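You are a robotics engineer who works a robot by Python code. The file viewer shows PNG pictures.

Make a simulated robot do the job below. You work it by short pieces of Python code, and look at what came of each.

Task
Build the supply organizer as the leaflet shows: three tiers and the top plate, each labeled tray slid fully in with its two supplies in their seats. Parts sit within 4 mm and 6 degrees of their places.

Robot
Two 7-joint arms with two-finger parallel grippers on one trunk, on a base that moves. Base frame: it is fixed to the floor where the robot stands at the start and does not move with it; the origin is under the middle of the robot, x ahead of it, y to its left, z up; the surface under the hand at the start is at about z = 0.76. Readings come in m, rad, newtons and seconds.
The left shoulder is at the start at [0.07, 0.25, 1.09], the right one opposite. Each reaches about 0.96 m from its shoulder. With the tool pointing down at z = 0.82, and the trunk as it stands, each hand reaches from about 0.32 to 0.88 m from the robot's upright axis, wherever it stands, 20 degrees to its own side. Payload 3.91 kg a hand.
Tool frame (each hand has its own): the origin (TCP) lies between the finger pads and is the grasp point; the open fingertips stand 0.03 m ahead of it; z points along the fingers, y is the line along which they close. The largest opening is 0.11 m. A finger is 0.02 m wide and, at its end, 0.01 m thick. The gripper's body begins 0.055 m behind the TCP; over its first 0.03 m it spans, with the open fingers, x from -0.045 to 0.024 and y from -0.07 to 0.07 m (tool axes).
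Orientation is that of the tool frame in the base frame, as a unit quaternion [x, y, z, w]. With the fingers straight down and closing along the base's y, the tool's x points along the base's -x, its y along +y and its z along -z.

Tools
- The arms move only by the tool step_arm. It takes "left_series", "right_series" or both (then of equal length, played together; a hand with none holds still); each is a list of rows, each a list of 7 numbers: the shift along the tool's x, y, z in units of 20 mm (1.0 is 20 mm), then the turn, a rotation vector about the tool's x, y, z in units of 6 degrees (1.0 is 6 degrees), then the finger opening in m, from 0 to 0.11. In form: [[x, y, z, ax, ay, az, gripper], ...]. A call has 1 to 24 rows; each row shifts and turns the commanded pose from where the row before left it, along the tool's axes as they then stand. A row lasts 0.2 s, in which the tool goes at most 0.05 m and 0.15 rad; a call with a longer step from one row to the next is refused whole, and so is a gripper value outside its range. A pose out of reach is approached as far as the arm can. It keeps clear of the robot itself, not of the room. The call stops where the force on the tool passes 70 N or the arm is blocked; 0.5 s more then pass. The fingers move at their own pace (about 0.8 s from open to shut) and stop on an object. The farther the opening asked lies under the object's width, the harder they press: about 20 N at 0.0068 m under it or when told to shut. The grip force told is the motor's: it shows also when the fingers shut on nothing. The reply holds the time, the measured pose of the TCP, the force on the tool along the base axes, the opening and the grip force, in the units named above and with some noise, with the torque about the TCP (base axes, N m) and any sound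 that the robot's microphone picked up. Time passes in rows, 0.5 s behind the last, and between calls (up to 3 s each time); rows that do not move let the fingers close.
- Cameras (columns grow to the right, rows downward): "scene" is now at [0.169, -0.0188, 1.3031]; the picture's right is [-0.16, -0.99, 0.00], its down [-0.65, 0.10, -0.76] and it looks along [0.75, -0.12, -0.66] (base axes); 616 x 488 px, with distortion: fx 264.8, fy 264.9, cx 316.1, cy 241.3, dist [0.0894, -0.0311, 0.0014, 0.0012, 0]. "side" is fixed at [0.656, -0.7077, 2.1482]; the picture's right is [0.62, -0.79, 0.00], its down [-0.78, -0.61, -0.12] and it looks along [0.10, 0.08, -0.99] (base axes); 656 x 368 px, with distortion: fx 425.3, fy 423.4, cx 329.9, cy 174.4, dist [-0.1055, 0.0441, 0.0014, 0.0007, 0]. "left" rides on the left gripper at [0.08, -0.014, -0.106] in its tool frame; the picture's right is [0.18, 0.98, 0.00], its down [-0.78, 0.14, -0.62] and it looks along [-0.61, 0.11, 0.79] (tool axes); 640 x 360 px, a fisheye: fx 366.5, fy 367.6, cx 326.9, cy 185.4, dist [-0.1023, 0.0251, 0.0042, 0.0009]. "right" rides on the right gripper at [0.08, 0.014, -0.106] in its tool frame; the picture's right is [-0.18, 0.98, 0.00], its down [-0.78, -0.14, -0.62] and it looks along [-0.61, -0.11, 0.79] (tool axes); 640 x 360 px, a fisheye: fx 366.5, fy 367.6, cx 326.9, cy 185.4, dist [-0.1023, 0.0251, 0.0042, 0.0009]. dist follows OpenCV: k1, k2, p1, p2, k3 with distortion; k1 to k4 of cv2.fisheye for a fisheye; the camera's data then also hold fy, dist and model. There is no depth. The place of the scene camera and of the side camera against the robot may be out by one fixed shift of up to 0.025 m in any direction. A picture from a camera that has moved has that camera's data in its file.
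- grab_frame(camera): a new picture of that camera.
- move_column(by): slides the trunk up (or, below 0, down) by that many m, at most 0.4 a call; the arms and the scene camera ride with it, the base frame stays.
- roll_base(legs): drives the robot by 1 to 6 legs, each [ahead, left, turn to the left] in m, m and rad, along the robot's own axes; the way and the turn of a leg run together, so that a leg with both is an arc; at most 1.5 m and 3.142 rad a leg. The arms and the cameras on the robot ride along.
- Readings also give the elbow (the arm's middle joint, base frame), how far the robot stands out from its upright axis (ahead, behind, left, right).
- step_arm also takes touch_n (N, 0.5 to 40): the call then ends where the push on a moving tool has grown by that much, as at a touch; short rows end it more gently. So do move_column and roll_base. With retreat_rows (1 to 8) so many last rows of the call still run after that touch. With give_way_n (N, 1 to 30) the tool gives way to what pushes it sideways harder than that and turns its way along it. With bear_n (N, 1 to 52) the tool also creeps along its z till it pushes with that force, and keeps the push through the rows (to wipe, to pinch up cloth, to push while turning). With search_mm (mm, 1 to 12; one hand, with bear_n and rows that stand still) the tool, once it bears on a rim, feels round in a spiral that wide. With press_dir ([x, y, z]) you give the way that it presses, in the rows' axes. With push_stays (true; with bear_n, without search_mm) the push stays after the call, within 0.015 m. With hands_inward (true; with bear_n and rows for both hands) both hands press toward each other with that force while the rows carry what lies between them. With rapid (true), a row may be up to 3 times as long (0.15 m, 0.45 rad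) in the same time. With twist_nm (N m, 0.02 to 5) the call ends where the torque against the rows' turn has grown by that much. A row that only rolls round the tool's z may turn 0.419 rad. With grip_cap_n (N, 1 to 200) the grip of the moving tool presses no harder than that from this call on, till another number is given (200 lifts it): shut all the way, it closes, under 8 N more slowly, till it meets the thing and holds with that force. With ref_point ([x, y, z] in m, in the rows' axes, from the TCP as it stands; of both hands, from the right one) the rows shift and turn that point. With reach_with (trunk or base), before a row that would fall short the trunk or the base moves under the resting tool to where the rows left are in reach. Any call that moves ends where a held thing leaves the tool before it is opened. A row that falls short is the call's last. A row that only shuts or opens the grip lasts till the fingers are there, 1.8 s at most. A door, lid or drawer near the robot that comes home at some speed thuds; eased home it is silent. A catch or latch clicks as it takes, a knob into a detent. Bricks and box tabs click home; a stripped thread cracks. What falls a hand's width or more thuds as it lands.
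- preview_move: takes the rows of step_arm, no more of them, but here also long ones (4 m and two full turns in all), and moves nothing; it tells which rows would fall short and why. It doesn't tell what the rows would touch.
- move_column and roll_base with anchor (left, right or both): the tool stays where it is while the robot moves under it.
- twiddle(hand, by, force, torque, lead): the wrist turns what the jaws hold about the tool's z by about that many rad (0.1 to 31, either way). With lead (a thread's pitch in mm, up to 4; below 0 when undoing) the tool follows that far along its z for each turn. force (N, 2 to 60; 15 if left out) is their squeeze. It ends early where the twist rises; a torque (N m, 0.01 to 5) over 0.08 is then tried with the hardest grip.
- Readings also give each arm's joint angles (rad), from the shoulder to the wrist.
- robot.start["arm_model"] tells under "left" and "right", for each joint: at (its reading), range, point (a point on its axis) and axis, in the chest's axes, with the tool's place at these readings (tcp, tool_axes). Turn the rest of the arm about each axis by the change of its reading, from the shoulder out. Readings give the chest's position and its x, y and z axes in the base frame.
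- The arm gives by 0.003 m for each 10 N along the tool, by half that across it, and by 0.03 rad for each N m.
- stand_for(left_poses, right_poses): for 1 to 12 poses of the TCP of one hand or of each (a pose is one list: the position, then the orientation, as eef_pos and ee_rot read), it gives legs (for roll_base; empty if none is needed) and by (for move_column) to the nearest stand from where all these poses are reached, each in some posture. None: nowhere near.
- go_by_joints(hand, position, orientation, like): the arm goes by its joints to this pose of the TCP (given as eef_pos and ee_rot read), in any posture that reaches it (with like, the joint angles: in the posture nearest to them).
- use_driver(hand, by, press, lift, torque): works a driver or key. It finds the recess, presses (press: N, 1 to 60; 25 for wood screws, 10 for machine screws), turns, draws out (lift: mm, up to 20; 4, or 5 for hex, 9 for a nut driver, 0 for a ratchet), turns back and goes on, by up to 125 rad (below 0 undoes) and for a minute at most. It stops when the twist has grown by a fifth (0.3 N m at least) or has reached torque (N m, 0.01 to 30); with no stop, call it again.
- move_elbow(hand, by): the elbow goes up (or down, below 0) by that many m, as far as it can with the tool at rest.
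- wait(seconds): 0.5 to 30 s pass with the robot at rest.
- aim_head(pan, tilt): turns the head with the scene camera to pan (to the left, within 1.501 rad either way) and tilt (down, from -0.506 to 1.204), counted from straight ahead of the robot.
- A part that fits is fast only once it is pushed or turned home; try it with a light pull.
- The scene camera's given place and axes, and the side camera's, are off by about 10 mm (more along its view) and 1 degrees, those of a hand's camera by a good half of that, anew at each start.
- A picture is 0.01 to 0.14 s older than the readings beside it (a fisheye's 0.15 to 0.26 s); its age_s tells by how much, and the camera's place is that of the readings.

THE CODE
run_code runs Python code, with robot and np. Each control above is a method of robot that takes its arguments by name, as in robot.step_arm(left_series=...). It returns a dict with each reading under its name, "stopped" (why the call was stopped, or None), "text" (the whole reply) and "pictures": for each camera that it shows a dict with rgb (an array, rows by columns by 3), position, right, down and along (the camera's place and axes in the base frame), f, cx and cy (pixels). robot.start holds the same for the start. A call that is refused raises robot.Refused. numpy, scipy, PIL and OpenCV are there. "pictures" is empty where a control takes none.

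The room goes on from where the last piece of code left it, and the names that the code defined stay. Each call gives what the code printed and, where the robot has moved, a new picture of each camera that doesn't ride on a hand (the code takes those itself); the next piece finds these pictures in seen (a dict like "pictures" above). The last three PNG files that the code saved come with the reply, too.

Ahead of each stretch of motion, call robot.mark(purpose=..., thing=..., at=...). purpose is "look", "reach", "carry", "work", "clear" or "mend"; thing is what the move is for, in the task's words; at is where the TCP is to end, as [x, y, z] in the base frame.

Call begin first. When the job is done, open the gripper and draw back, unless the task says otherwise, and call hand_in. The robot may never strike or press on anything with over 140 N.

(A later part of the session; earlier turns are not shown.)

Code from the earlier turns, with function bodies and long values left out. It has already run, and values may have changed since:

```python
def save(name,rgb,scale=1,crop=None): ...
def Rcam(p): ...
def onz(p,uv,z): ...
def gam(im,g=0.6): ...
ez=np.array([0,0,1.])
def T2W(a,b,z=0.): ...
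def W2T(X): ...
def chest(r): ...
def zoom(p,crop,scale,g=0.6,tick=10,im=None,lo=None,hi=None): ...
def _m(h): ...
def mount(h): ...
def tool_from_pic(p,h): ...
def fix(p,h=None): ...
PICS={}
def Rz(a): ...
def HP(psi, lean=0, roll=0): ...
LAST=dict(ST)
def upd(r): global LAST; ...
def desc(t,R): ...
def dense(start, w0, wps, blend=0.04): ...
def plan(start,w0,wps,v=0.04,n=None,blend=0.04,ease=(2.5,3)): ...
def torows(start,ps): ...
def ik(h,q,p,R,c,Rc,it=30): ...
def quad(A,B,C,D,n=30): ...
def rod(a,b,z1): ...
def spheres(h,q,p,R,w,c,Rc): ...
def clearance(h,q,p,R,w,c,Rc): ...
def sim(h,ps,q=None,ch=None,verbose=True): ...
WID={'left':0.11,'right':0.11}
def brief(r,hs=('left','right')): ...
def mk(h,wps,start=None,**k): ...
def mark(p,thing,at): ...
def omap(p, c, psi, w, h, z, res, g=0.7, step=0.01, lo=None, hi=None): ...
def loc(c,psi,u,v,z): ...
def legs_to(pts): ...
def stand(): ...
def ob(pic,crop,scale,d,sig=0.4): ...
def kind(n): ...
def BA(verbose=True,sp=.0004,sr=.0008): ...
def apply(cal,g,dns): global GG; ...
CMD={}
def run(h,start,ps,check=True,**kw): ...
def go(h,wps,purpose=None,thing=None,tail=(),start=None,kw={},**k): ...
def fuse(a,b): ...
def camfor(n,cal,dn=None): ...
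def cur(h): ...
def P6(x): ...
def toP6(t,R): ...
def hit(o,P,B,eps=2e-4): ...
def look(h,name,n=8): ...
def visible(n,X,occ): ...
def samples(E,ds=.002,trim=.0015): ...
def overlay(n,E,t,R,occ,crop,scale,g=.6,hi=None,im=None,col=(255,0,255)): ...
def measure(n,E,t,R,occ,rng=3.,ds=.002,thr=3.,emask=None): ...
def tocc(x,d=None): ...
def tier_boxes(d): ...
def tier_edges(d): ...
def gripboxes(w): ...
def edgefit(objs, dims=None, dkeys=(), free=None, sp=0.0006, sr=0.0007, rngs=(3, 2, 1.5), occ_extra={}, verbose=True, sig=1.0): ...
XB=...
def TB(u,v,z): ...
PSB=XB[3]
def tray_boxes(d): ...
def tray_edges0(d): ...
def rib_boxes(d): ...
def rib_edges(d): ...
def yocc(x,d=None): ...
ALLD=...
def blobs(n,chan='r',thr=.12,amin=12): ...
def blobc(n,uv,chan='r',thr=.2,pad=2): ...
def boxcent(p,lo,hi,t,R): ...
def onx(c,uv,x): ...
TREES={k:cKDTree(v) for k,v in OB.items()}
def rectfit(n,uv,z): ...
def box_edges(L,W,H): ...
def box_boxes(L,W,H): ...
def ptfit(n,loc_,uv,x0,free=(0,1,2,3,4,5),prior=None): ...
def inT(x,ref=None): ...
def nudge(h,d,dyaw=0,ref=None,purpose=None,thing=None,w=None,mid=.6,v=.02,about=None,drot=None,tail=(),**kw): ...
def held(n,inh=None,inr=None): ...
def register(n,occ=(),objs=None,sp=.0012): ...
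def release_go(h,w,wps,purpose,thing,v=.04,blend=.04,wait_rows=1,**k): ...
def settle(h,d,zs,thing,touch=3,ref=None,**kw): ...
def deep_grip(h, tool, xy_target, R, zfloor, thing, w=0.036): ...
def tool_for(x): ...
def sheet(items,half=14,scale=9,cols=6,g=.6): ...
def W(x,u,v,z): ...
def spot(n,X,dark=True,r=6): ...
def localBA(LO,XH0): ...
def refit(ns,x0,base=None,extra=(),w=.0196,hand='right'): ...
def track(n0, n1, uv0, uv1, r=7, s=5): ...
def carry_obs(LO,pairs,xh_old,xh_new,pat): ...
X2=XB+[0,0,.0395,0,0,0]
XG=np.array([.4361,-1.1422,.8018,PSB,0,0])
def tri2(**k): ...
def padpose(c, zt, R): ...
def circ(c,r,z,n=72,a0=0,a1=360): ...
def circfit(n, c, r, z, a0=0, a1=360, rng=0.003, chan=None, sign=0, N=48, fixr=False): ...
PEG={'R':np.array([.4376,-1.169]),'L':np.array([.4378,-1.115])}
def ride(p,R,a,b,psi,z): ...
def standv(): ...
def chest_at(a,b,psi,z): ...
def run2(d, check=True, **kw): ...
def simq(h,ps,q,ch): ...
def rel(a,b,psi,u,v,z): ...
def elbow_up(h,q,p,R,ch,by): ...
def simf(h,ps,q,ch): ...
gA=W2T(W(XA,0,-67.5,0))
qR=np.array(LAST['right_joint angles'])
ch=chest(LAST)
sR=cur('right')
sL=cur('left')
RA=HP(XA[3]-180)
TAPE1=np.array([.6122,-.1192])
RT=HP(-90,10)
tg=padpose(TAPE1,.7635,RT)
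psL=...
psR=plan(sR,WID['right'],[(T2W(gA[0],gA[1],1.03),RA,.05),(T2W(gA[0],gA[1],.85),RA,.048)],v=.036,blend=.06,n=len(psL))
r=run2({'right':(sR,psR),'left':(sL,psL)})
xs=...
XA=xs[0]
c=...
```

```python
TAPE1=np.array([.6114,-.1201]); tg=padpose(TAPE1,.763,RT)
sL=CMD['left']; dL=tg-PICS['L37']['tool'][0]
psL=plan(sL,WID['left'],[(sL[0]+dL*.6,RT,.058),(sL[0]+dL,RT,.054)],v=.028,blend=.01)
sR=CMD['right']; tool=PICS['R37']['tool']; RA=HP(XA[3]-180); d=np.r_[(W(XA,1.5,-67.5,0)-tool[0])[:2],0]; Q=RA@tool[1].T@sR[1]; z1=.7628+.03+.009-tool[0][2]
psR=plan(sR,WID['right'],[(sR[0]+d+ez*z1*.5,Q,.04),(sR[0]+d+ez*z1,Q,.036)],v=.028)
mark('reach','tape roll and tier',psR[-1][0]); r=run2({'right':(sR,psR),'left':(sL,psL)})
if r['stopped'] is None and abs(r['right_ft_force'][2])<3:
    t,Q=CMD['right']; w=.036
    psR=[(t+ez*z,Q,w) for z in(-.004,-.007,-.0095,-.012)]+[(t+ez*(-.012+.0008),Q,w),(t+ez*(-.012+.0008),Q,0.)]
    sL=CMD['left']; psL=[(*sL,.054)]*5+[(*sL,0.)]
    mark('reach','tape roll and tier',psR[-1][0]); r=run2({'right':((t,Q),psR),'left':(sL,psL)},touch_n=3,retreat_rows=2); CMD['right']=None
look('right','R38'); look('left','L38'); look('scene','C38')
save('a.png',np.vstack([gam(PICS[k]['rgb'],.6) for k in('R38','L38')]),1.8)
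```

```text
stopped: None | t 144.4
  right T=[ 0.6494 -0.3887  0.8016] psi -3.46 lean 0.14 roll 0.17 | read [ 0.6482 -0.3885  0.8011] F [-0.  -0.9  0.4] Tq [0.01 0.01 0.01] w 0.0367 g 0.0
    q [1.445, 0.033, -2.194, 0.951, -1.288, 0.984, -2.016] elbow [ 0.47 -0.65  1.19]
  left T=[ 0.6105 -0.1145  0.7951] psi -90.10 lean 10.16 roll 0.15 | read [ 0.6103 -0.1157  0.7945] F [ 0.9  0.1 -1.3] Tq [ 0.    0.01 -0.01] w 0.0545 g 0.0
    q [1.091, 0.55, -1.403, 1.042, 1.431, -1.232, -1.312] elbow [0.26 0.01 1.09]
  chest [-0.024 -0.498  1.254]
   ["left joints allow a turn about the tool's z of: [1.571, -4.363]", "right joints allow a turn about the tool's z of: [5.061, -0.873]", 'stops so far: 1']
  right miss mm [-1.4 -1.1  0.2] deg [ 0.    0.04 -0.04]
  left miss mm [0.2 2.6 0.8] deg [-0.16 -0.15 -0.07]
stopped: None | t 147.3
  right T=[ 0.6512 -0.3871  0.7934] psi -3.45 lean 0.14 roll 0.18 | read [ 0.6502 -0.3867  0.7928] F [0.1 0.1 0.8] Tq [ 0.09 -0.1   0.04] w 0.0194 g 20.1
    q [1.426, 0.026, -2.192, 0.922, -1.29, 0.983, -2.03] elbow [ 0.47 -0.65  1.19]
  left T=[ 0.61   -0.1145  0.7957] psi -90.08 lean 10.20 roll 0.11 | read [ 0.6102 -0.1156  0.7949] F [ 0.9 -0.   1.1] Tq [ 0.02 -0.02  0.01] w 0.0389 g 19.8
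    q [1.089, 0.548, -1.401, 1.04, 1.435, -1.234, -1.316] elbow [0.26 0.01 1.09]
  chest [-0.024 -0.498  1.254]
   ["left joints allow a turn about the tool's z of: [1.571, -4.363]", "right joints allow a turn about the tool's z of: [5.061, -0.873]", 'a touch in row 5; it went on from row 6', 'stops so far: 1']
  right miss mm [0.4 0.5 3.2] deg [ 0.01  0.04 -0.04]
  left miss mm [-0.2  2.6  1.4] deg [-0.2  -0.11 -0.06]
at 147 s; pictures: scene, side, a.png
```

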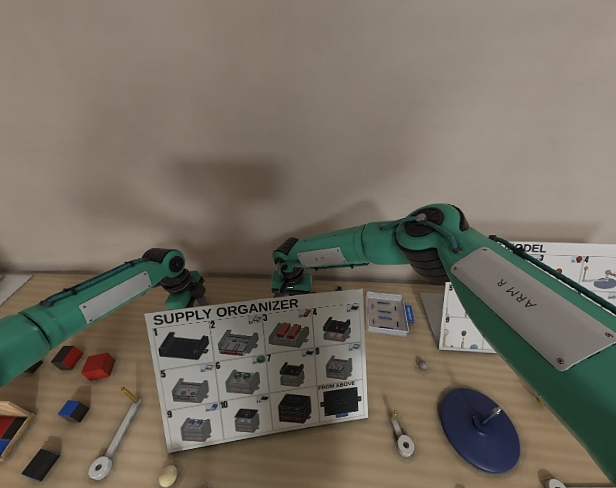

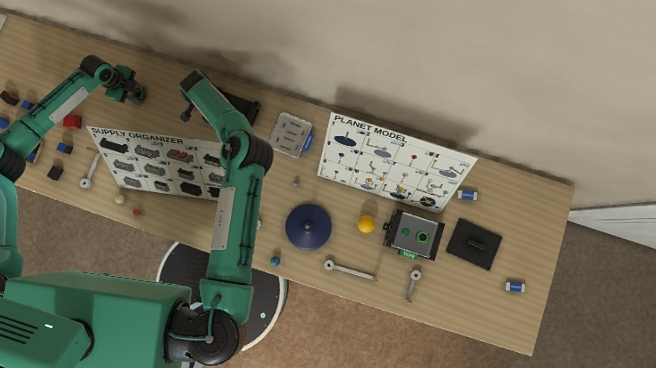

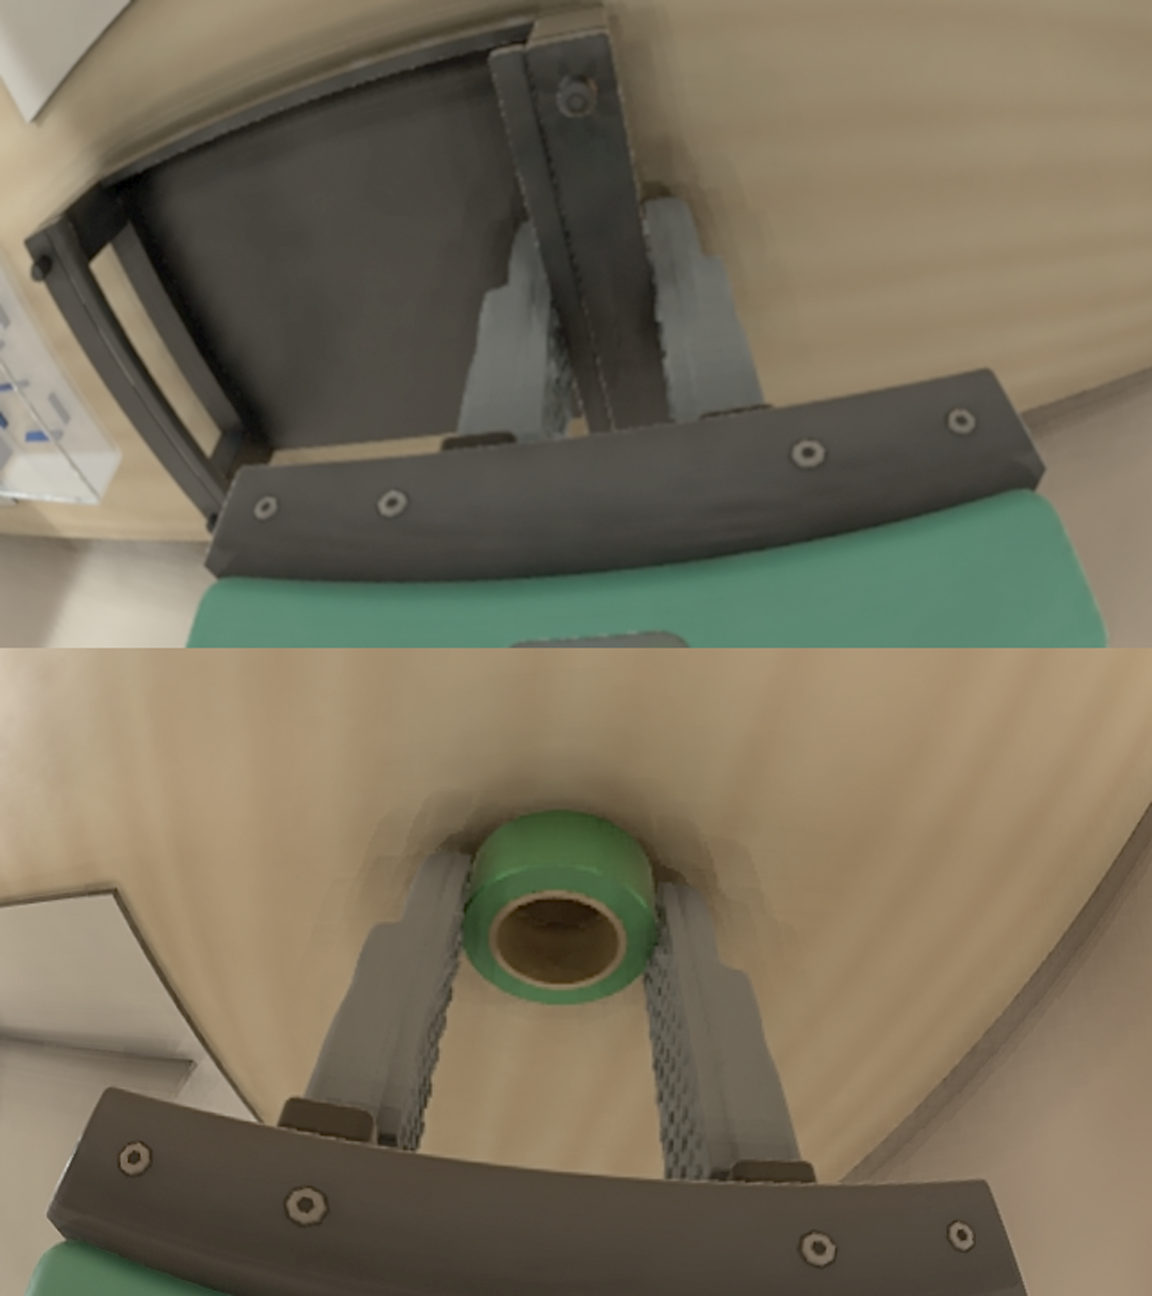

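```python
d,xs,dn=edgefit([dict(x=XA.copy(),free=[0,1,2,3,4,5],prior=np.array([.01,.01,.001,3,.5,.5]),pics=['R38'],E=tier_edges,B=tier_boxes)],ALLD,sp=1e-5,sr=1e-5,rngs=(5,3,2,1.5))
def inhand(n,x): t,R=PICS[n]['tool']; tt,Rt=P6(x); return R.T@(tt-t),R.T@Rt
IH={}; IH['right']=inhand('R38',xs[0])
c=W2T(onz(PICS['L38'],[(310,163)],.7775))[0][:2]; c,rr,_=circfit('L38',c,.0123,.7775,chan=(1,1,1),rng=.0015); print(c,rr)
IH['left']=inhand('L38',[c[0],c[1],.7595,-90,0,0]); print(IH['right'][0],IH['left'][0])
def tf(h,x): t,R=P6(x); Rt=R@IH[h][1].T; return t-Rt@IH[h][0],Rt
def hd(h,n): return held(n,*IH[h])
s0=standv(); sR=cur('right'); sL=cur('left'); ch=chest(LAST)
trR=(rel(*s0,.56,-.17,1.105),HP(s0[2]-90)); trL=(rel(*s0,.56,.24,1.105),HP(s0[2]-90,10))
psR=plan(sR,0,[(sR[0]+ez*.05,sR[1],0),(T2W(.64,-.39,1.10),sR[1],0),(*trR,0)],v=.038,blend=.04)
psL=plan(sL,0,[(sL[0]-sL[1][:,2]*.05,sL[1],0),(T2W(.585,-.09,1.10),sL[1],0),(*trL,0)],v=.038,blend=.05,n=len(psR))
qR=np.array(LAST['right_joint angles']); qL=np.array(LAST['left_joint angles'])
o=simf('right',psR,qR,ch); print(len(psR),o); qR1=o[0]; o=simf('left',psL,qL,ch); print(len(psL),o); qL1=o[0]
def loadclear(h,ps,pts):
    return min(min(t.query(W2T(p+(IH[h][0]+pts@IH[h][1].T)@R.T))[0].min() for t in TREES.values()) for p,R,w in ps)
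TP=np.array([(u,v,z) for u in np.linspace(-.06,.06,5) for v in np.linspace(-.078,.078,7) for z in(0,.045)])
print('tier clearance',loadclear('right',psR,TP))
X3=X2+np.array([0,0,.0395,0,0,0])
for st in[(-.09,-1.15,0),(-.08,-1.12,0)]:
    ch2=chest_at(*st,1.255); Q=ch2[1]@ch[1].T; a_=(ch2[0]+Q@(trR[0]-ch[0]),Q@trR[1]); b_=(ch2[0]+Q@(trL[0]-ch[0]),Q@trL[1]); print(st,desc(*a_),desc(*b_))
    o=simf('left',plan(b_,0,[(*tf('left',[*PEG['L'],.805,-90,0,0]),0)]),qL1,ch2); print(' tape',o); q=o[0]
    p0=tf('left',[*PEG['L'],.805,-90,0,0]); Rb=HP(-95,15); pb=T2W(.618,-.735,.795)
    o=simf('left',plan(p0,0,[(p0[0]+ez*.1,p0[1],.05),(T2W(.5,-.72,.93),Rb,.07),(pb+ez*.05,Rb,.07),(pb,Rb,.07)]),q,ch2); print(' blue',o); q=o[0]
    o=simf('left',plan((pb,Rb),0.055,[(pb+ez*.14,Rb,.055),(T2W(.45,-.74,.95),Rb,.055),(T2W(.245,-1.142,.93),HP(-180,15),.055),(T2W(.245,-1.142,.88),HP(-180,15),.055),(T2W(.365,-1.142,.88),HP(-180,15),.055)]),q,ch2); print(' ins',o)
    o=simf('right',plan(a_,0,[(*tf('right',X3),0)]),qR1,ch2); print(' tier',o)
```

```text
{}
pose [  0.6477  -0.4552   0.7582 176.6155   0.2309   0.1846] +- [0.0001 0.0001 0.0002 0.0582 0.1372 0.1591]
   0 R38 396 rms 0.24 [-0.  0.  0.]
[ 0.6101 -0.12  ] 0.0125
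[-0.0006 -0.0684  0.0349] [0.001  0.     0.0366]
20 (array([ 2.221 ,  0.5359, -2.3221,  1.857 , -1.0932,  1.1008, -0.5814]), 0.0001, 0.24, {'fore': 0.036, 'cam': 0.032, 'finger': 0.061}, array([ 0.41, -0.86,  1.46]))
20 (array([ 1.4145,  0.9119, -1.26  ,  1.8809,  1.6355, -1.6354, -0.6046]), 0.0002, 0.34, {'fore': 0.051, 'finger': 0.055}, array([0.19, 0.11, 1.22]))
tier clearance 0.035829943552954956
(-0.09, -1.15, 0) T=[ 0.47   -1.32    1.1063] psi -90.00 lean -0.00 roll 0.00 T=[ 0.47   -0.91    1.1063] psi -90.00 lean 10.00 roll -0.00
 tape (array([ 1.0745,  0.4758, -1.5247,  1.712 ,  1.1619, -1.2863, -0.3275]), 0.0002, 0.39, {}, array([ 0.3 , -0.73,  1.08]))
 blue (array([ 1.0792,  0.6748, -1.351 ,  0.7992,  1.6354, -1.2422, -1.6281]), 0.0002, 0.6, {'fore': 0.058, 'wrist': 0.047, 'body': 0.05, 'cam': 0.024, 'finger': 0.048}, array([ 0.27, -0.66,  1.11]))
 ins (array([ 1.1627,  0.3464, -1.5798,  1.736 ,  1.4248, -1.5365, -1.7461]), 0.0001, 0.36, {'fore': 0.06, 'wrist': 0.047, 'body': 0.046, 'cam': 0.034, 'finger': 0.029}, array([ 0.33, -0.78,  1.1 ]))
 tier (array([ 1.8928,  0.0658, -2.5584,  1.7464, -1.2635,  0.6075,  1.35  ]), 0.0001, 0.01, {}, array([ 0.36, -1.41,  1.37]))
(-0.08, -1.12, 0) T=[ 0.48   -1.29    1.1063] psi -90.00 lean -0.00 roll 0.00 T=[ 0.48   -0.88    1.1063] psi -90.00 lean 10.00 roll -0.00
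 tape (array([ 1.0754,  0.4139, -1.5381,  1.703 ,  1.1431, -1.2963, -0.2718]), 0.0002, 0.39, {}, array([ 0.32, -0.73,  1.08]))
 blue (array([ 1.068 ,  0.6954, -1.3638,  0.9193,  1.6109, -1.2193, -1.5253]), 0.0002, 0.59, {'fore': 0.051, 'wrist': 0.047, 'body': 0.05, 'cam': 0.024, 'finger': 0.048}, array([ 0.27, -0.63,  1.1 ]))
 ins (array([ 1.1668,  0.2776, -1.5949,  1.7121,  1.4259, -1.5287, -1.6997]), 0.0002, 0.36, {'fore': 0.051, 'wrist': 0.047, 'body': 0.046, 'cam': 0.034, 'finger': 0.029}, array([ 0.35, -0.78,  1.1 ]))
 tier (array([ 1.8955,  0.1456, -2.5631,  1.8119, -1.3584,  0.6113,  1.3869]), 0.0002, 0.0, {}, array([ 0.37, -1.42,  1.37]))
at 147 s; pictures: none, as the robot has not moved
```

```python
mark('carry','tape roll and tier',psR[-1][0]); r=run2({'right':(sR,psR),'left':(sL,psL)})
look('right','R39'); look('left','L39')
x=hd('right','R39')
d,xs,dn=edgefit([dict(x=x.copy(),free=[0,1,2,3,4,5],prior=np.array([.003,.003,.003,3,3,3]),pics=['R39'],E=tier_edges,B=tier_boxes)],ALLD,sp=1e-5,sr=1e-5,rngs=(6,3,2,1.5)); print(x,xs[0])
save('a.png',np.vstack([gam(PICS[k]['rgb'],.6) for k in('R39','L39')]),1.8)
```

```text
stopped: None | t 152.3
  right T=[ 0.5521 -0.5618  1.1048] psi -78.92 lean -0.05 roll 0.00 | read [ 0.5508 -0.5621  1.1043] F [-0.5  0.2 -0.6] Tq [ 0.   -0.05  0.01] w 0.0195 g 20.4
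    q [2.136, 0.597, -2.197, 1.864, -1.185, 1.189, -0.527] elbow [ 0.42 -0.88  1.43]
  left T=[ 0.4733 -0.1609  1.104 ] psi -78.94 lean 9.85 roll -0.05 | read [ 0.4733 -0.1616  1.1043] F [ 0.4  0.6 -1.1] Tq [0.   0.   0.03] w 0.0389 g 20.0
    q [1.41, 0.909, -1.258, 1.887, 1.628, -1.634, -0.597] elbow [0.19 0.11 1.22]
  chest [-0.024 -0.499  1.253]
   ["left joints allow a turn about the tool's z of: [2.269, -3.491]", "right joints allow a turn about the tool's z of: [3.665, -2.443]", 'stops so far: 1']
  right miss mm [-1.1 -1.2 -0.2] deg [ 0.05  0.01 -0.02]
  left miss mm [-1.  -2.7 -1. ] deg [ 0.14  0.08 -0.05]
{}
pose [  0.4852  -0.5752   1.0702 101.1237  -0.1323   0.3715] +- [0.0001 0.0001 0.0002 0.047  0.1204 0.121 ]
   0 R39 422 rms 0.29 [-0. -0. -0.]
[  0.4851  -0.5754   1.0699 101.1465   0.0469   0.3615] [  0.4852  -0.5752   1.0702 101.1237  -0.1323   0.3715]
at 152 s; pictures: scene, side, a.png
```

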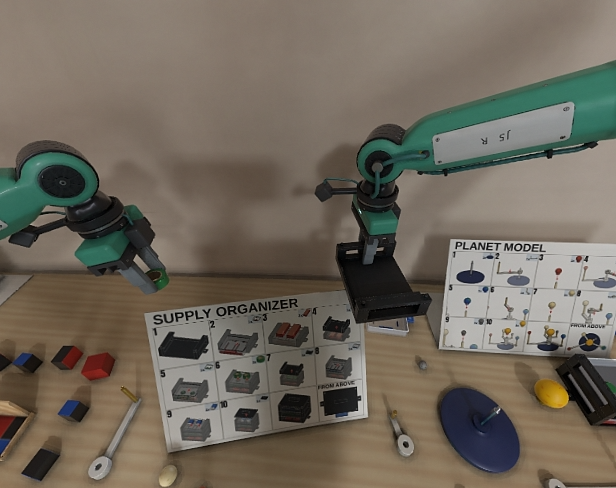

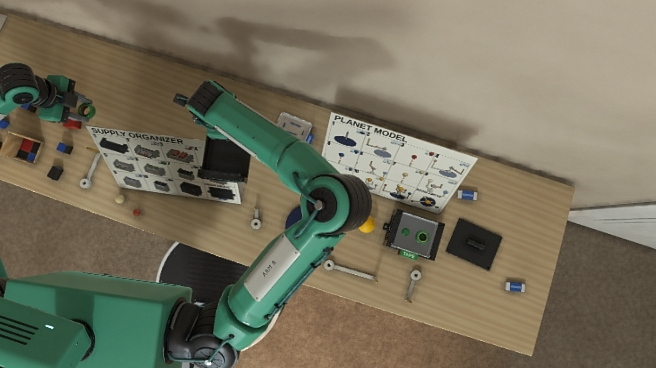

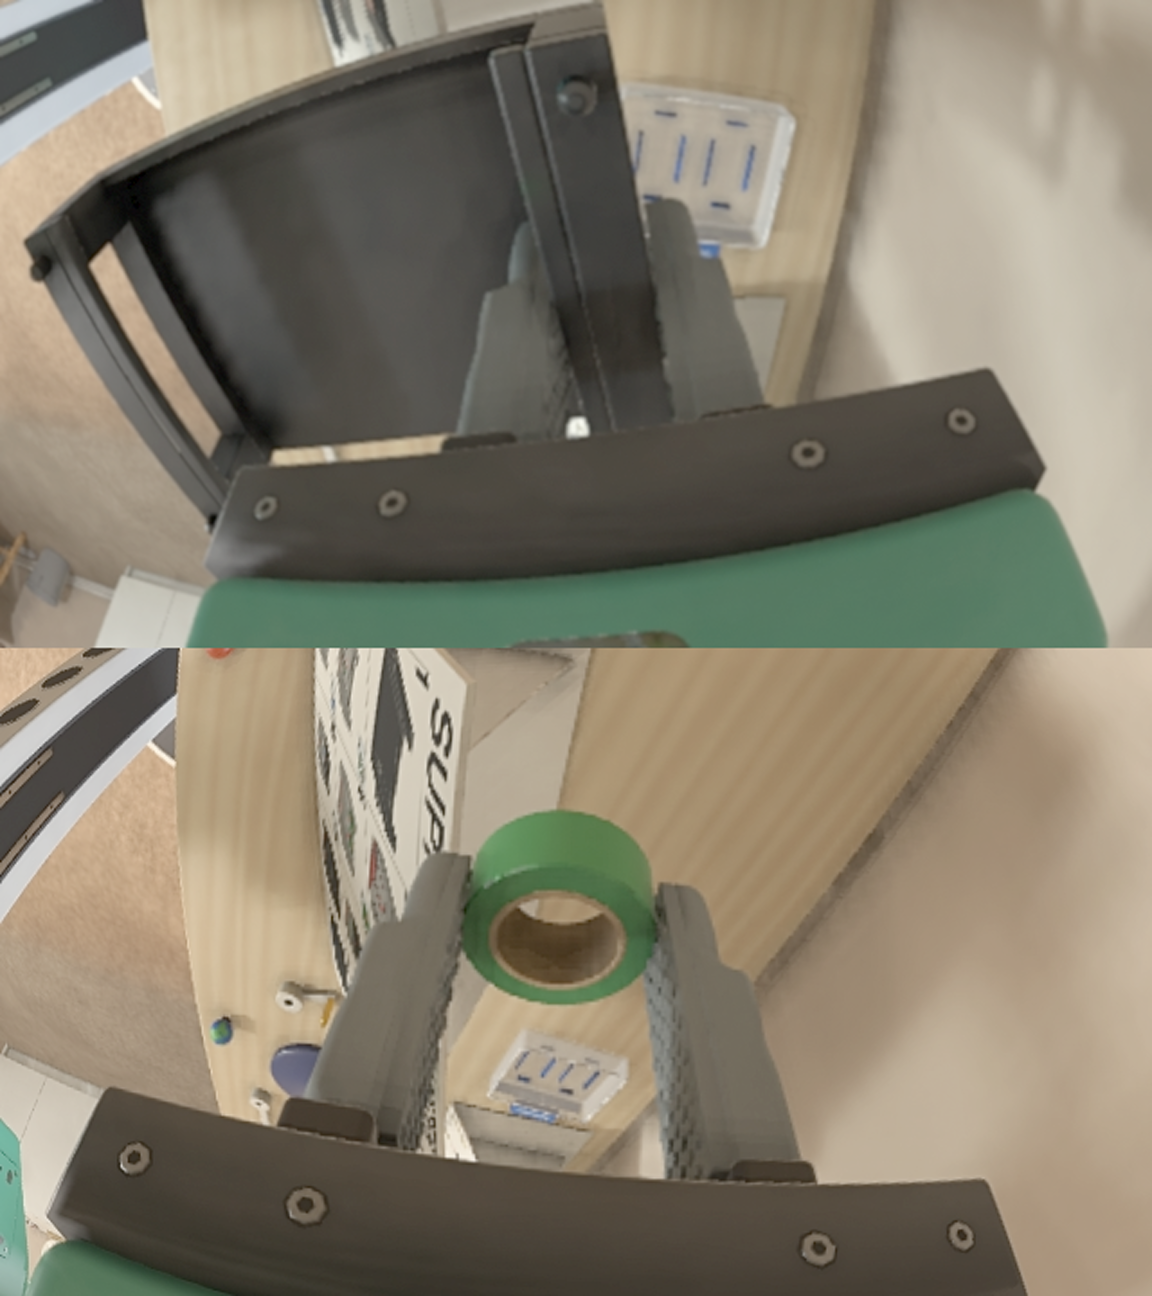

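```python
IH['right']=inhand('R39',xs[0])
legs=legs_to([(-.085,-1.14,0)]); print(legs)
c2,Rc2=chest_at(-.085,-1.14,0,1.255); c0,Rc0=chest(LAST)
mark('carry','tape roll and tier',c2+Rc2@Rc0.T@(CMD['left'][0]-c0))
r=upd(robot.roll_base(legs=legs)); brief(r); stand(); CMD['left']=CMD['right']=None
look('right','R40'); look('left','L40'); look('scene','C40'); look('side','S40')
save('a.png',np.vstack([gam(PICS[k]['rgb'],.7) for k in('R40','L40')]),1.6)
```

```text
[[-0.11762250492024376, -0.6310739805573068, -0.19371684483717383]]
stopped: None | t 156.4
  left T=[ 0.4699 -0.9168  1.1036] psi -89.89 lean 9.85 roll 0.04 | read [ 0.471  -0.9173  1.1034] F [0.3 0.2 0.2] Tq [-0.01 -0.01  0.05] w 0.0389 g 20.0
    q [1.41, 0.909, -1.258, 1.888, 1.628, -1.634, -0.597] elbow [ 0.24 -0.6   1.22]
  right T=[ 0.4713 -1.3241  1.1062] psi -89.92 lean -0.17 roll -0.00 | read [ 0.4704 -1.3237  1.106 ] F [ 0.2 -0.1 -1.1] Tq [ 0.   -0.05 -0.03] w 0.0195 g 19.7
    q [2.136, 0.597, -2.197, 1.864, -1.185, 1.189, -0.527] elbow [ 0.27 -1.62  1.43]
  chest [-0.083 -1.153  1.254]
   ['stops so far: 1']
stand [-0.088 -1.153] 0.04 out [0.615, 0.29, 0.634, 0.545]
at 156 s; pictures: scene, side, a.png
```

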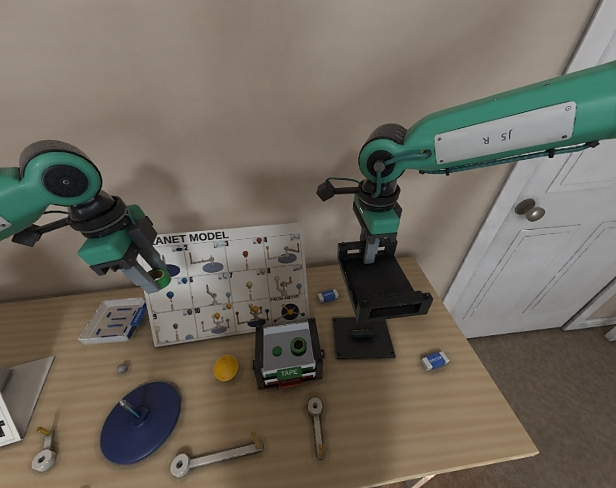

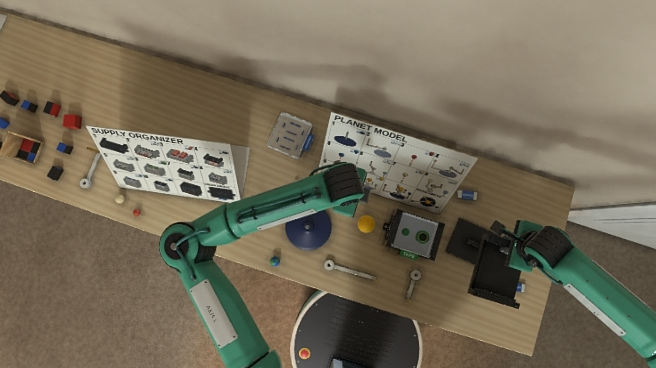

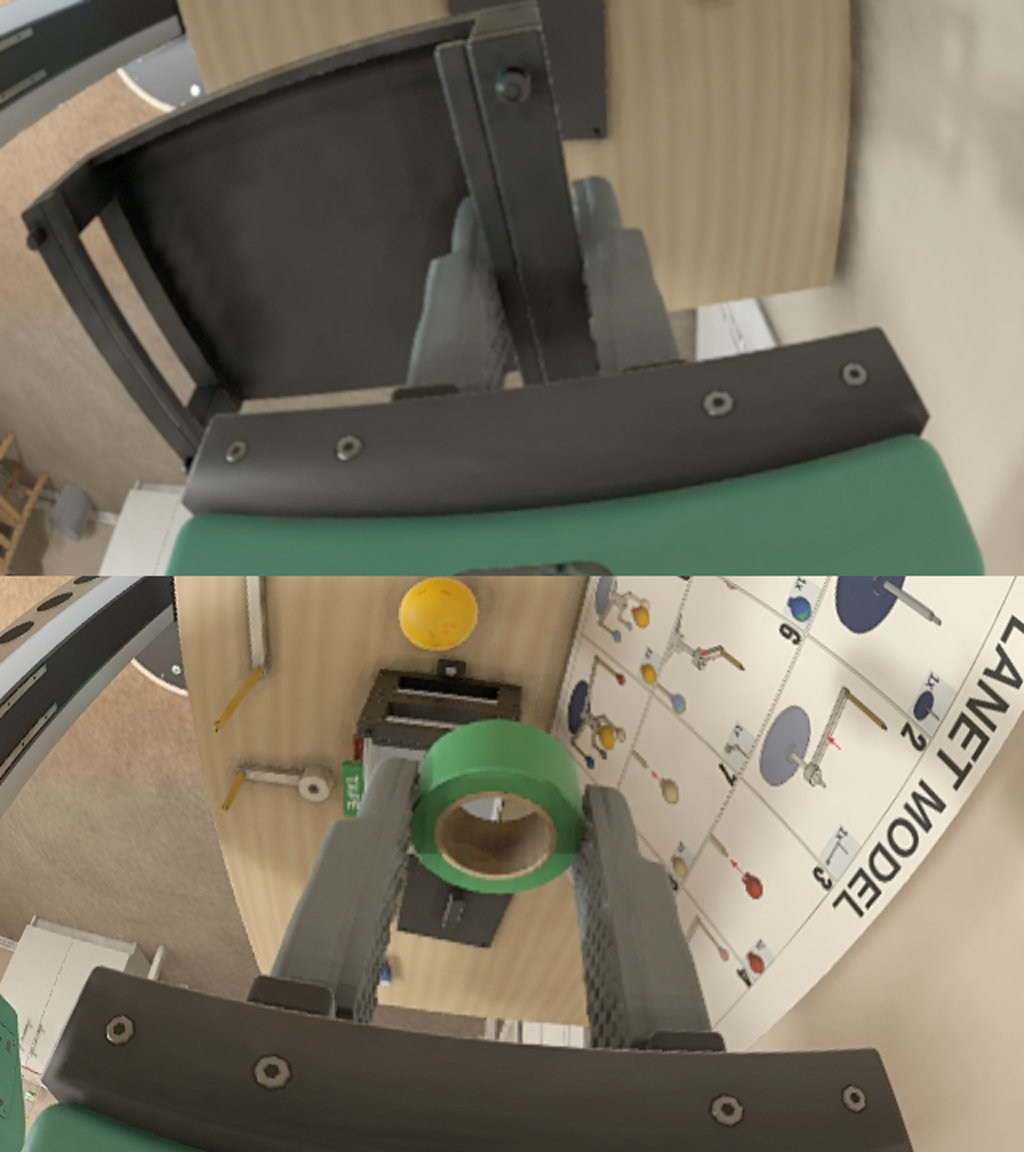

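```python
sL=cur('left')
hov=tf('left',[*PEG['L'],.838,-90,0,0]); hi=tf('left',[*(PEG['L']+[0,.002]),.885,-90,0,0])
r=go('left',[(*hi,0),(*hov,0)],'carry','tape roll',start=sL,v=.036,blend=.03)
look('left','L41'); look('scene','C41')
save('a.png',zoom(PICS['L41'],(100,0,520,260),3,tick=20))
```

```text
stopped: None | t 159.7
  left T=[ 0.4395 -1.1088  0.8746] psi -89.95 lean 10.30 roll 0.27 | read [ 0.4405 -1.1083  0.8748] F [ 0.4 -1.2 -0.6] Tq [-0.02 -0.02  0.04] w 0.0389 g 20.1
    q [1.124, 0.499, -1.506, 1.768, 1.204, -1.326, -0.305] elbow [ 0.31 -0.73  1.09]
  chest [-0.083 -1.152  1.251]
   ["left joints allow a turn about the tool's z of: [2.793, -4.014]", 'stops so far: 1']
  miss mm [1.7 0.8 0.4] deg [-0.1  -0.16  0.16]
at 160 s; pictures: scene, side, a.png
```

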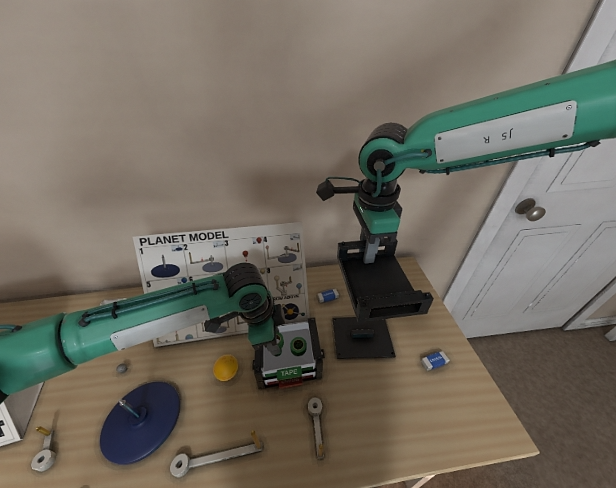

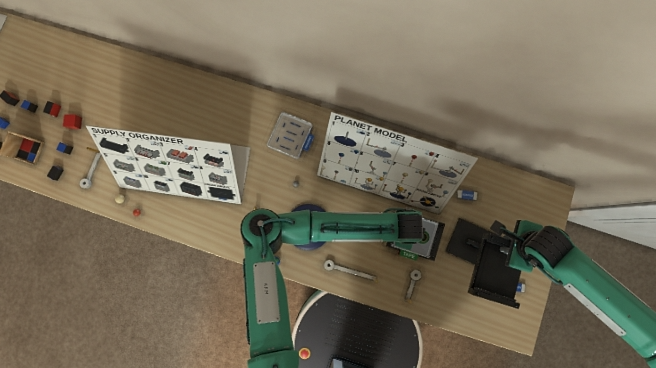

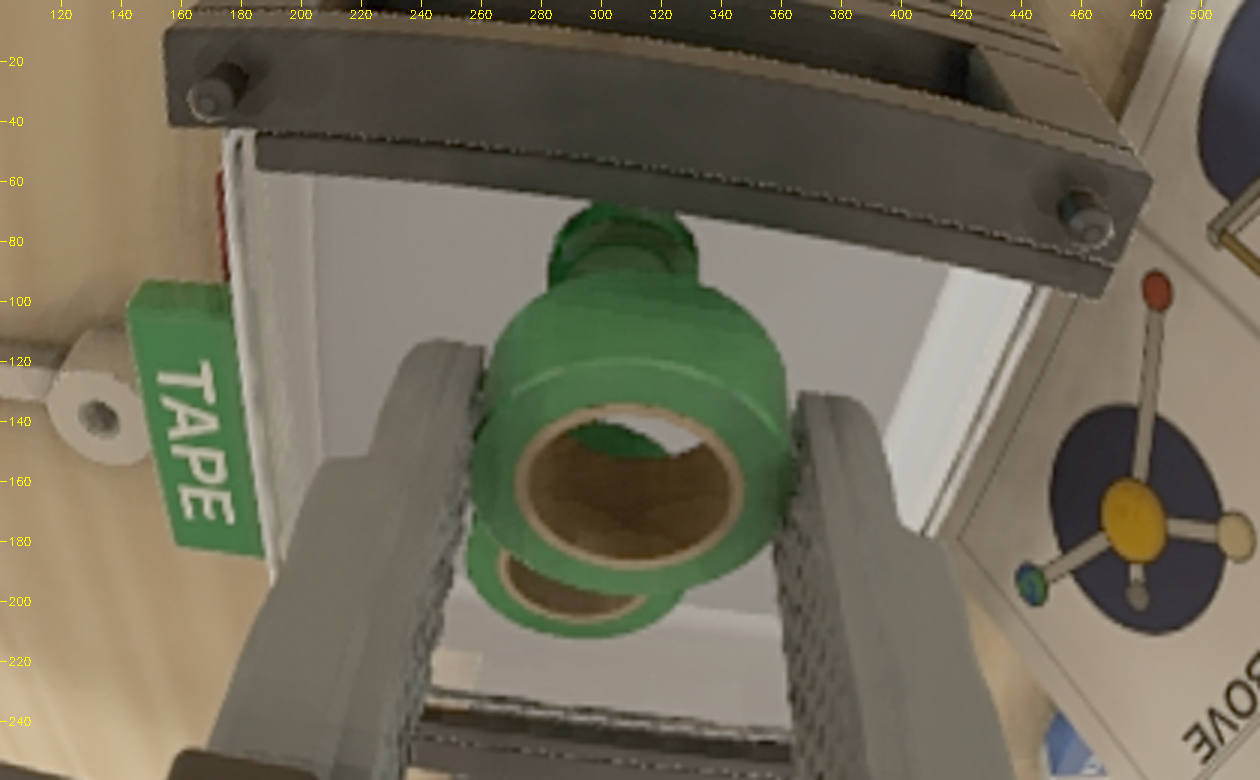

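```python
xh=hd('left','L41'); print(xh)
print('held',circfit('L41',xh[:2],.0124,xh[2]+.018,chan=(1,1,1),rng=.0015))
d,xs,dn=edgefit([dict(x=X2.copy(),free=[0,1,2,3],prior=np.array([.01,.01,.005,3,.5,.5]),pics=['L41'],E=tier_edges,B=tier_boxes)],ALLD,sp=1e-5,sr=1e-5,rngs=(6,3,2,1.5),occ_extra={'L41':[yocc(XG),tocc(XB),(*P6(xh),np.array([((-.02,-.02,0),(.02,.02,.018))]))]})
dz=xs[0][2]-X2[2]
print('peg base',circfit('L41',PEG['L'],.0118,.805+dz,0,180,chan=(1,-.5,.5),rng=.004))
print('roll1',circfit('L41',PEG['R'],.020,.8235+dz,200,330,chan=(1,-.5,.5),rng=.004,fixr=True),circfit('L41',PEG['R'],.0124,.8235+dz,190,310,chan=(1,1,1),rng=.003))
save('a.png',np.hstack([omap(PICS['L41'],XB[:2],PSB,0.16,0.13,z+dz,0.00024) for z in(0.805,0.8235)]))
```

```text
[  0.4397  -1.1143   0.8384 -89.8427  -0.1003   0.1604]
held (array([ 0.4396, -1.1145]), np.float64(0.0125), 0.12)
{}
pose [ 0.4335 -1.1398  0.7996 -2.1481  0.      0.    ] +- [0.0003 0.0002 0.0002 0.1931]
   0 L41 117 rms 0.67 [ 0. -0. -0.]
peg base (array([ 0.4362, -1.1143]), np.float64(0.0119), 0.3)
roll1 (array([ 0.436 , -1.1668]), 0.02, 0.07) (array([ 0.4358, -1.1673]), np.float64(0.0123), 0.06)
at 160 s; pictures: a.png
```

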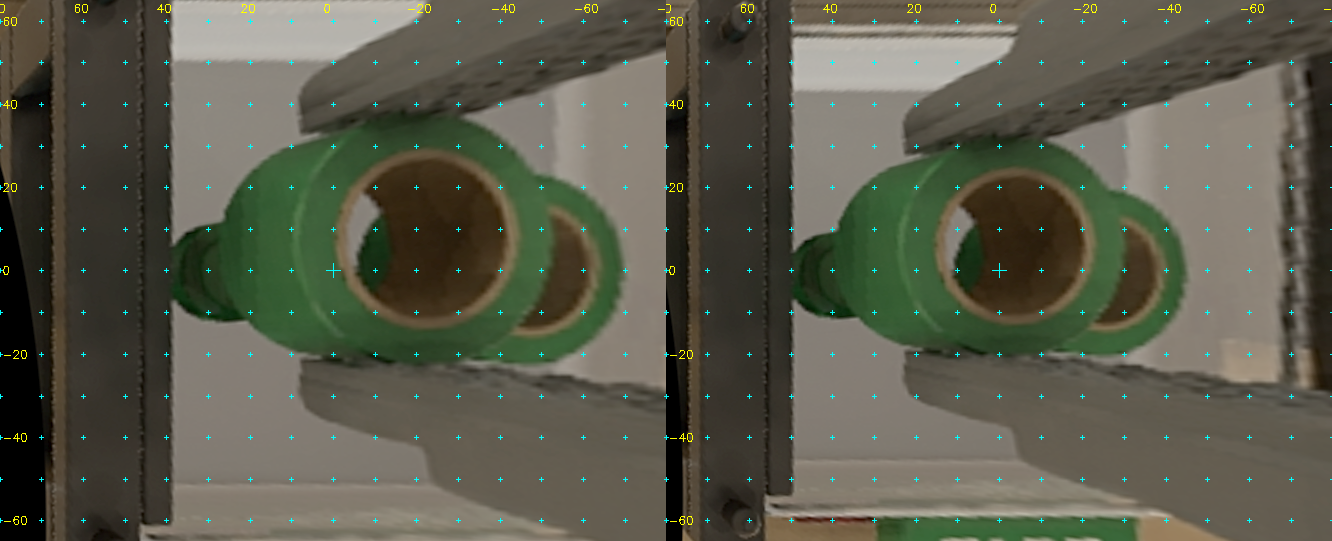

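```python
p=PICS['L41']
save('a.png',np.hstack([zoom(p,(150,10,200,55),12,g=.5,tick=5),zoom(p,(438,52,488,97),12,g=.5,tick=5)]))
for z in(.843,.845,.847):
    X=W2T(onz(p,[(169.7,34),(464.5,77)],z)); print(z,X[:,:2].round(4).tolist(),np.linalg.norm(X[0]-X[1]).round(4))
print(W2T(W(X2,-50.6,70.5,47.5)),W2T(W(X2,50.6,70.5,47.5)))
```

```text
0.843 [[0.3839, -1.0727], [0.4891, -1.0727]] 0.1051
0.845 [[0.3848, -1.0717], [0.488, -1.0717]] 0.1032
0.847 [[0.3857, -1.0706], [0.4869, -1.0707]] 0.1012
[ 0.3862 -1.0713  0.8453] [ 0.4874 -1.0717  0.8453]
at 160 s; pictures: a.png
```

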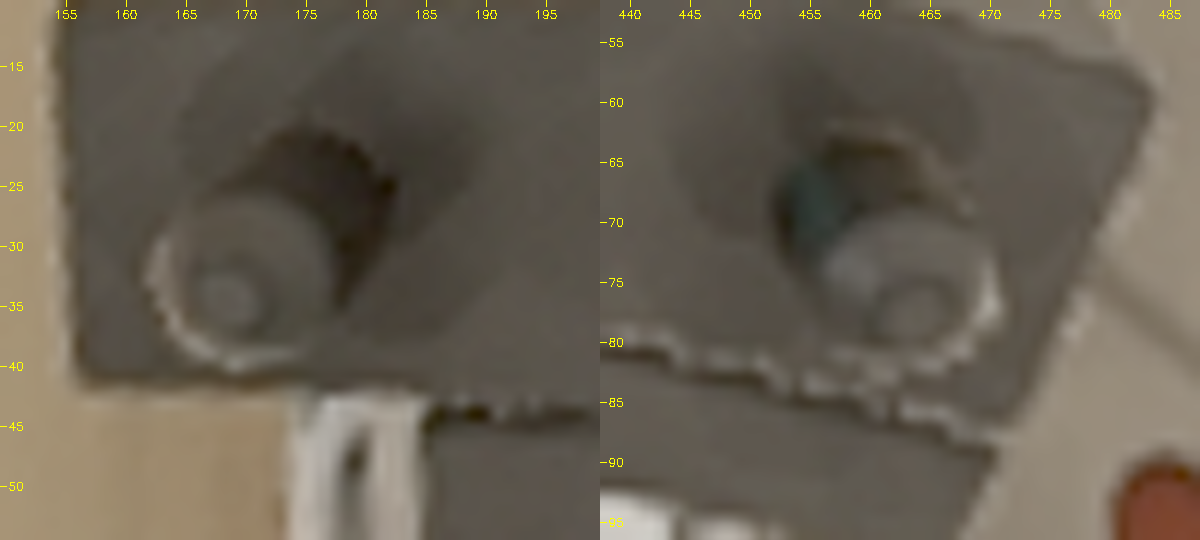

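```python
r=settle('left',(-3.0,-.5),[-4,-10,-16,-21,-25,-28,-30.5,-32.5,-34.5],'tape roll',touch=9)
look('left','L42'); print(hd('left','L42'))
save('a.png',zoom(PICS['L42'],(100,0,520,260),3,tick=20))
```

```text
stopped: None | t 161.9
  left T=[ 0.436  -1.1081  0.8421] psi -90.09 lean 10.35 roll 0.46 | read [ 0.436  -1.1091  0.8421] F [ 2.  -1.4  6.1] Tq [ 0.01  0.01 -0.02] w 0.0389 g 19.7
    q [1.079, 0.494, -1.527, 1.735, 1.159, -1.281, -0.321] elbow [ 0.3  -0.73  1.08]
  chest [-0.083 -1.153  1.251]
   ["left joints allow a turn about the tool's z of: [2.793, -4.189]", 'stops so far: 1']
  miss mm [1.2 1.9 2.4] deg [-0.15 -0.34  0.06]
[  0.4362  -1.1137   0.8059 -89.9442  -0.1489   0.344 ]
at 162 s; pictures: scene, side, a.png
```

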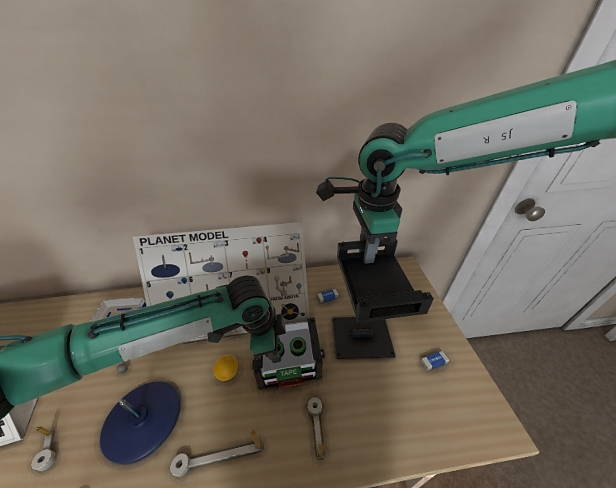

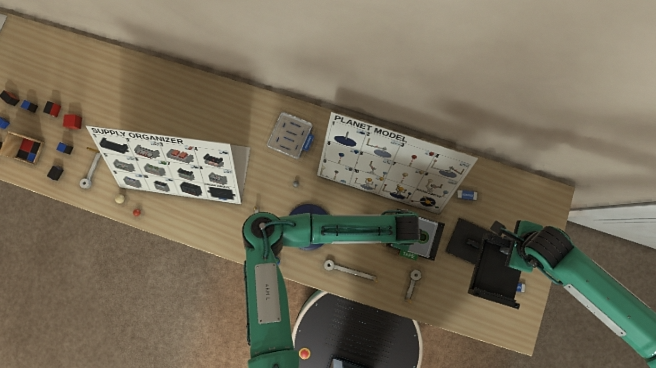

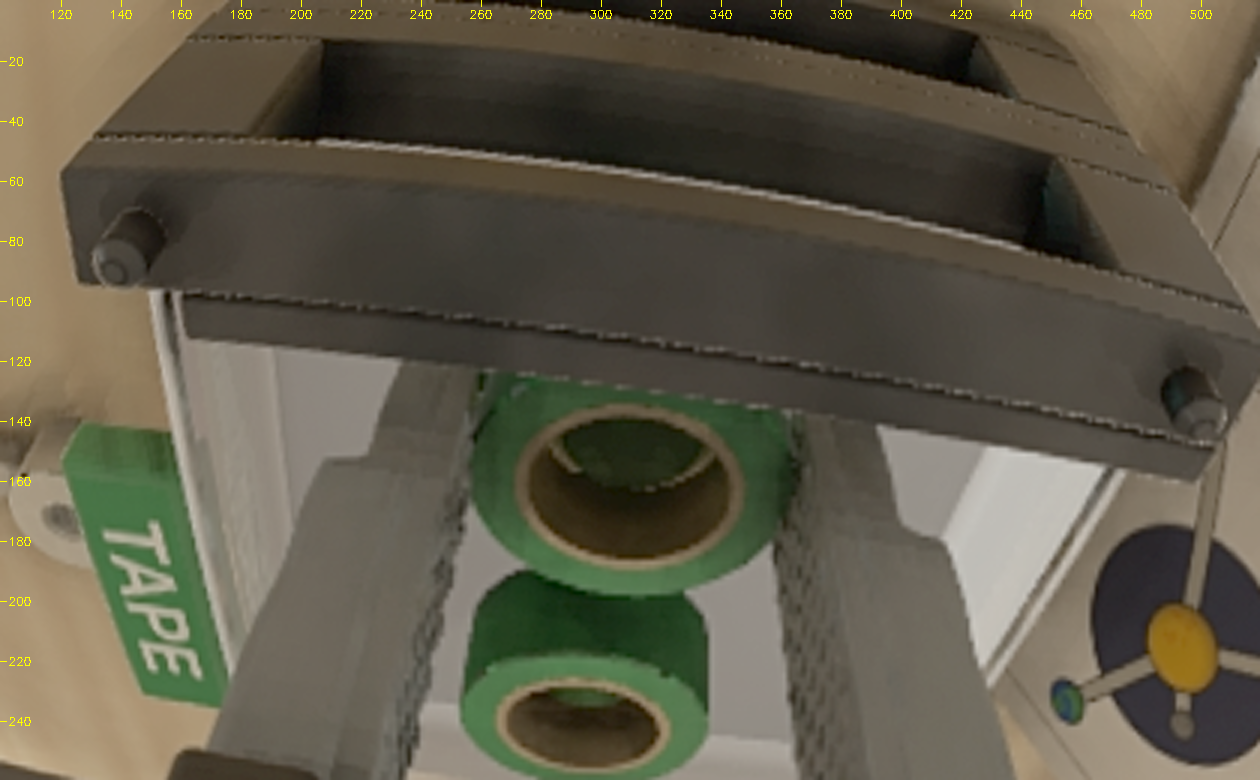

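```python
def qs_of(h,ps):
    q=np.array(LAST[h+'_joint angles']); c,Rc=chest(LAST); out=[]
    for p,R,w in ps:
        q,e=ik(h,q,p,R,c,Rc); S=spheres(h,q,p,R,w,c,Rc); out.append((np.array([s[0] for s in S]),np.array([s[1] for s in S])))
    return out
def mutual(psL,psR,loadR=None,loadL=None):
    n=max(len(psL),len(psR)); psL=psL+[psL[-1]]*(n-len(psL)); psR=psR+[psR[-1]]*(n-len(psR)); A=qs_of('left',psL); B=qs_of('right',psR); out=[]
    for i,((xa,ra),(xb,rb)) in enumerate(zip(A,B)):
        if loadR is not None: p,R,w=psR[i]; xb=np.vstack([xb,p+(IH['right'][0]+loadR@IH['right'][1].T)@R.T]); rb=np.r_[rb,np.zeros(len(loadR))]
        if loadL is not None: p,R,w=psL[i]; xa=np.vstack([xa,p+(IH['left'][0]+loadL@IH['left'][1].T)@R.T]); ra=np.r_[ra,np.zeros(len(loadL))]
        out.append((np.linalg.norm(xa[:,None]-xb[None],axis=2)-ra[:,None]-rb[None]).min())
    return np.round(out,3)
t,R=CMD['left']; sL=(t,R); t1=t+ez*.002
psL=[(t1,R,.051)]+plan((t1,R),.051,[(t1+ez*.06,R,.051),(T2W(.445,-.95,.98),HP(-92,15),.074)],v=.036,blend=.04)
sR=cur('right'); X3=X2+np.array([0,0,.0395,0,0,0])
hov=tf('right',X3+[0,0,.016,0,0,0]); hi=tf('right',X3+[0,-.003,.06,0,0,0])
psR=[(*sR,0)]*5+plan(sR,0,[(T2W(.455,-1.29,1.02),HP(-140),0),(*hi,0),(*hov,0)],v=.038,blend=.04)
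print(len(psL),len(psR),mutual(psL,psR,TP)); ch=chest(LAST)
print(simf('right',psR,np.array(LAST['right_joint angles']),ch),loadclear('right',psR,TP)); print(simf('left',psL,np.array(LAST['left_joint angles']),ch))
print(robot.preview_move(right_series=torows(sR,psR))['text'][:400])
for p,R,w in psR[5:]: print(np.round(toP6(p+R@IH['right'][0],R@IH['right'][1])[:4],3))
```

```text
10 20 [0.139 0.137 0.135 0.134 0.153 0.175 0.198 0.221 0.237 0.22  0.199 0.181 0.163 0.147 0.131 0.114 0.103 0.103 0.109 0.113]
(array([ 1.8912,  0.1216, -2.4782,  1.7677, -1.3073,  0.6966,  1.3695]), 0.0002, 0.09, {}, array([ 0.36, -1.44,  1.36])) 0.07320867512694457
(array([ 1.2102,  0.9114, -1.3502,  1.9433,  1.4928, -1.3713, -0.6118]), 0.0002, 0.57, {}, array([ 0.23, -0.6 ,  1.16]))
every row is in reach
[ 0.402 -1.32   1.066 87.601]
[ 0.401 -1.31   1.057 82.011]
[ 0.4   -1.295  1.044 74.248]
[ 0.401 -1.281  1.03  66.484]
[ 0.402 -1.268  1.017 58.72 ]
[ 0.405 -1.255  1.004 50.957]
[ 0.409 -1.242  0.99  43.193]
[ 0.413 -1.226  0.975 35.429]
[ 0.417 -1.206  0.958 27.666]
[ 0.422 -1.188  0.941 19.903]
[ 0.428 -1.17   0.924 12.14 ]
[ 0.433 -1.154  0.907  4.376]
[ 0.436 -1.144  0.881 -0.192]
[ 0.436 -1.143  0.861 -0.257]
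[ 0.436 -1.142  0.853 -0.257]
at 162 s; pictures: scene, side
```

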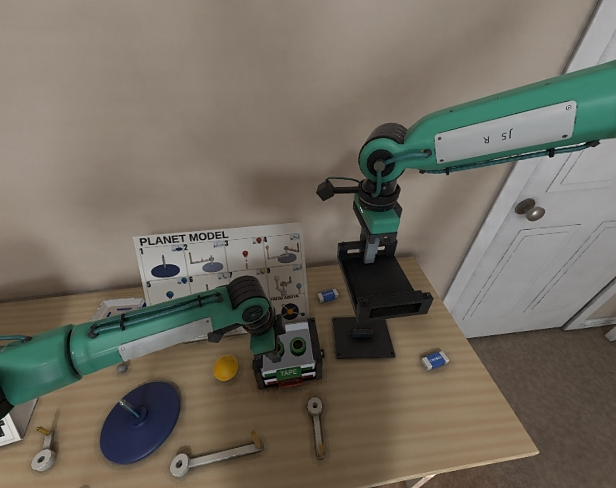

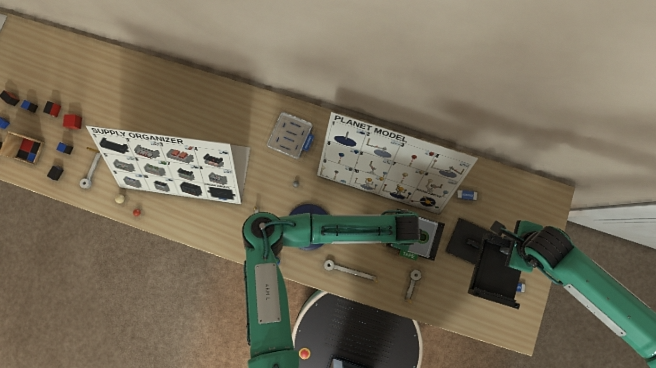

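```python
mark('clear','tape roll',psL[-1][0]); r=run('left',sL,psL)
look('left','L43'); look('scene','C43'); look('side','S43')
save('a.png',zoom(PICS['L43'],(180,60,460,260),4.5,tick=20,g=.55)); save('b.png',zoom(PICS['C43'],(240,305,340,400),9,tick=20,g=.7))
```

```text
stopped: None | t 164.5
  left T=[ 0.4456 -0.9475  0.9803] psi -91.93 lean 14.87 roll -0.01 | read [ 0.4463 -0.9482  0.9807] F [-0.7 -1.  -0.1] Tq [-0.01 -0.01  0.02] w 0.0737 g 0.0
    q [1.199, 0.911, -1.335, 1.943, 1.482, -1.379, -0.613] elbow [ 0.23 -0.6   1.16]
  chest [-0.081 -1.152  1.251]
   ["left joints allow a turn about the tool's z of: [2.269, -3.665]", 'stops so far: 1']
  miss mm [0.6 2.5 0.3] deg [0.13 0.   0.07]
at 164 s; pictures: scene, side, a.png, b.png
```

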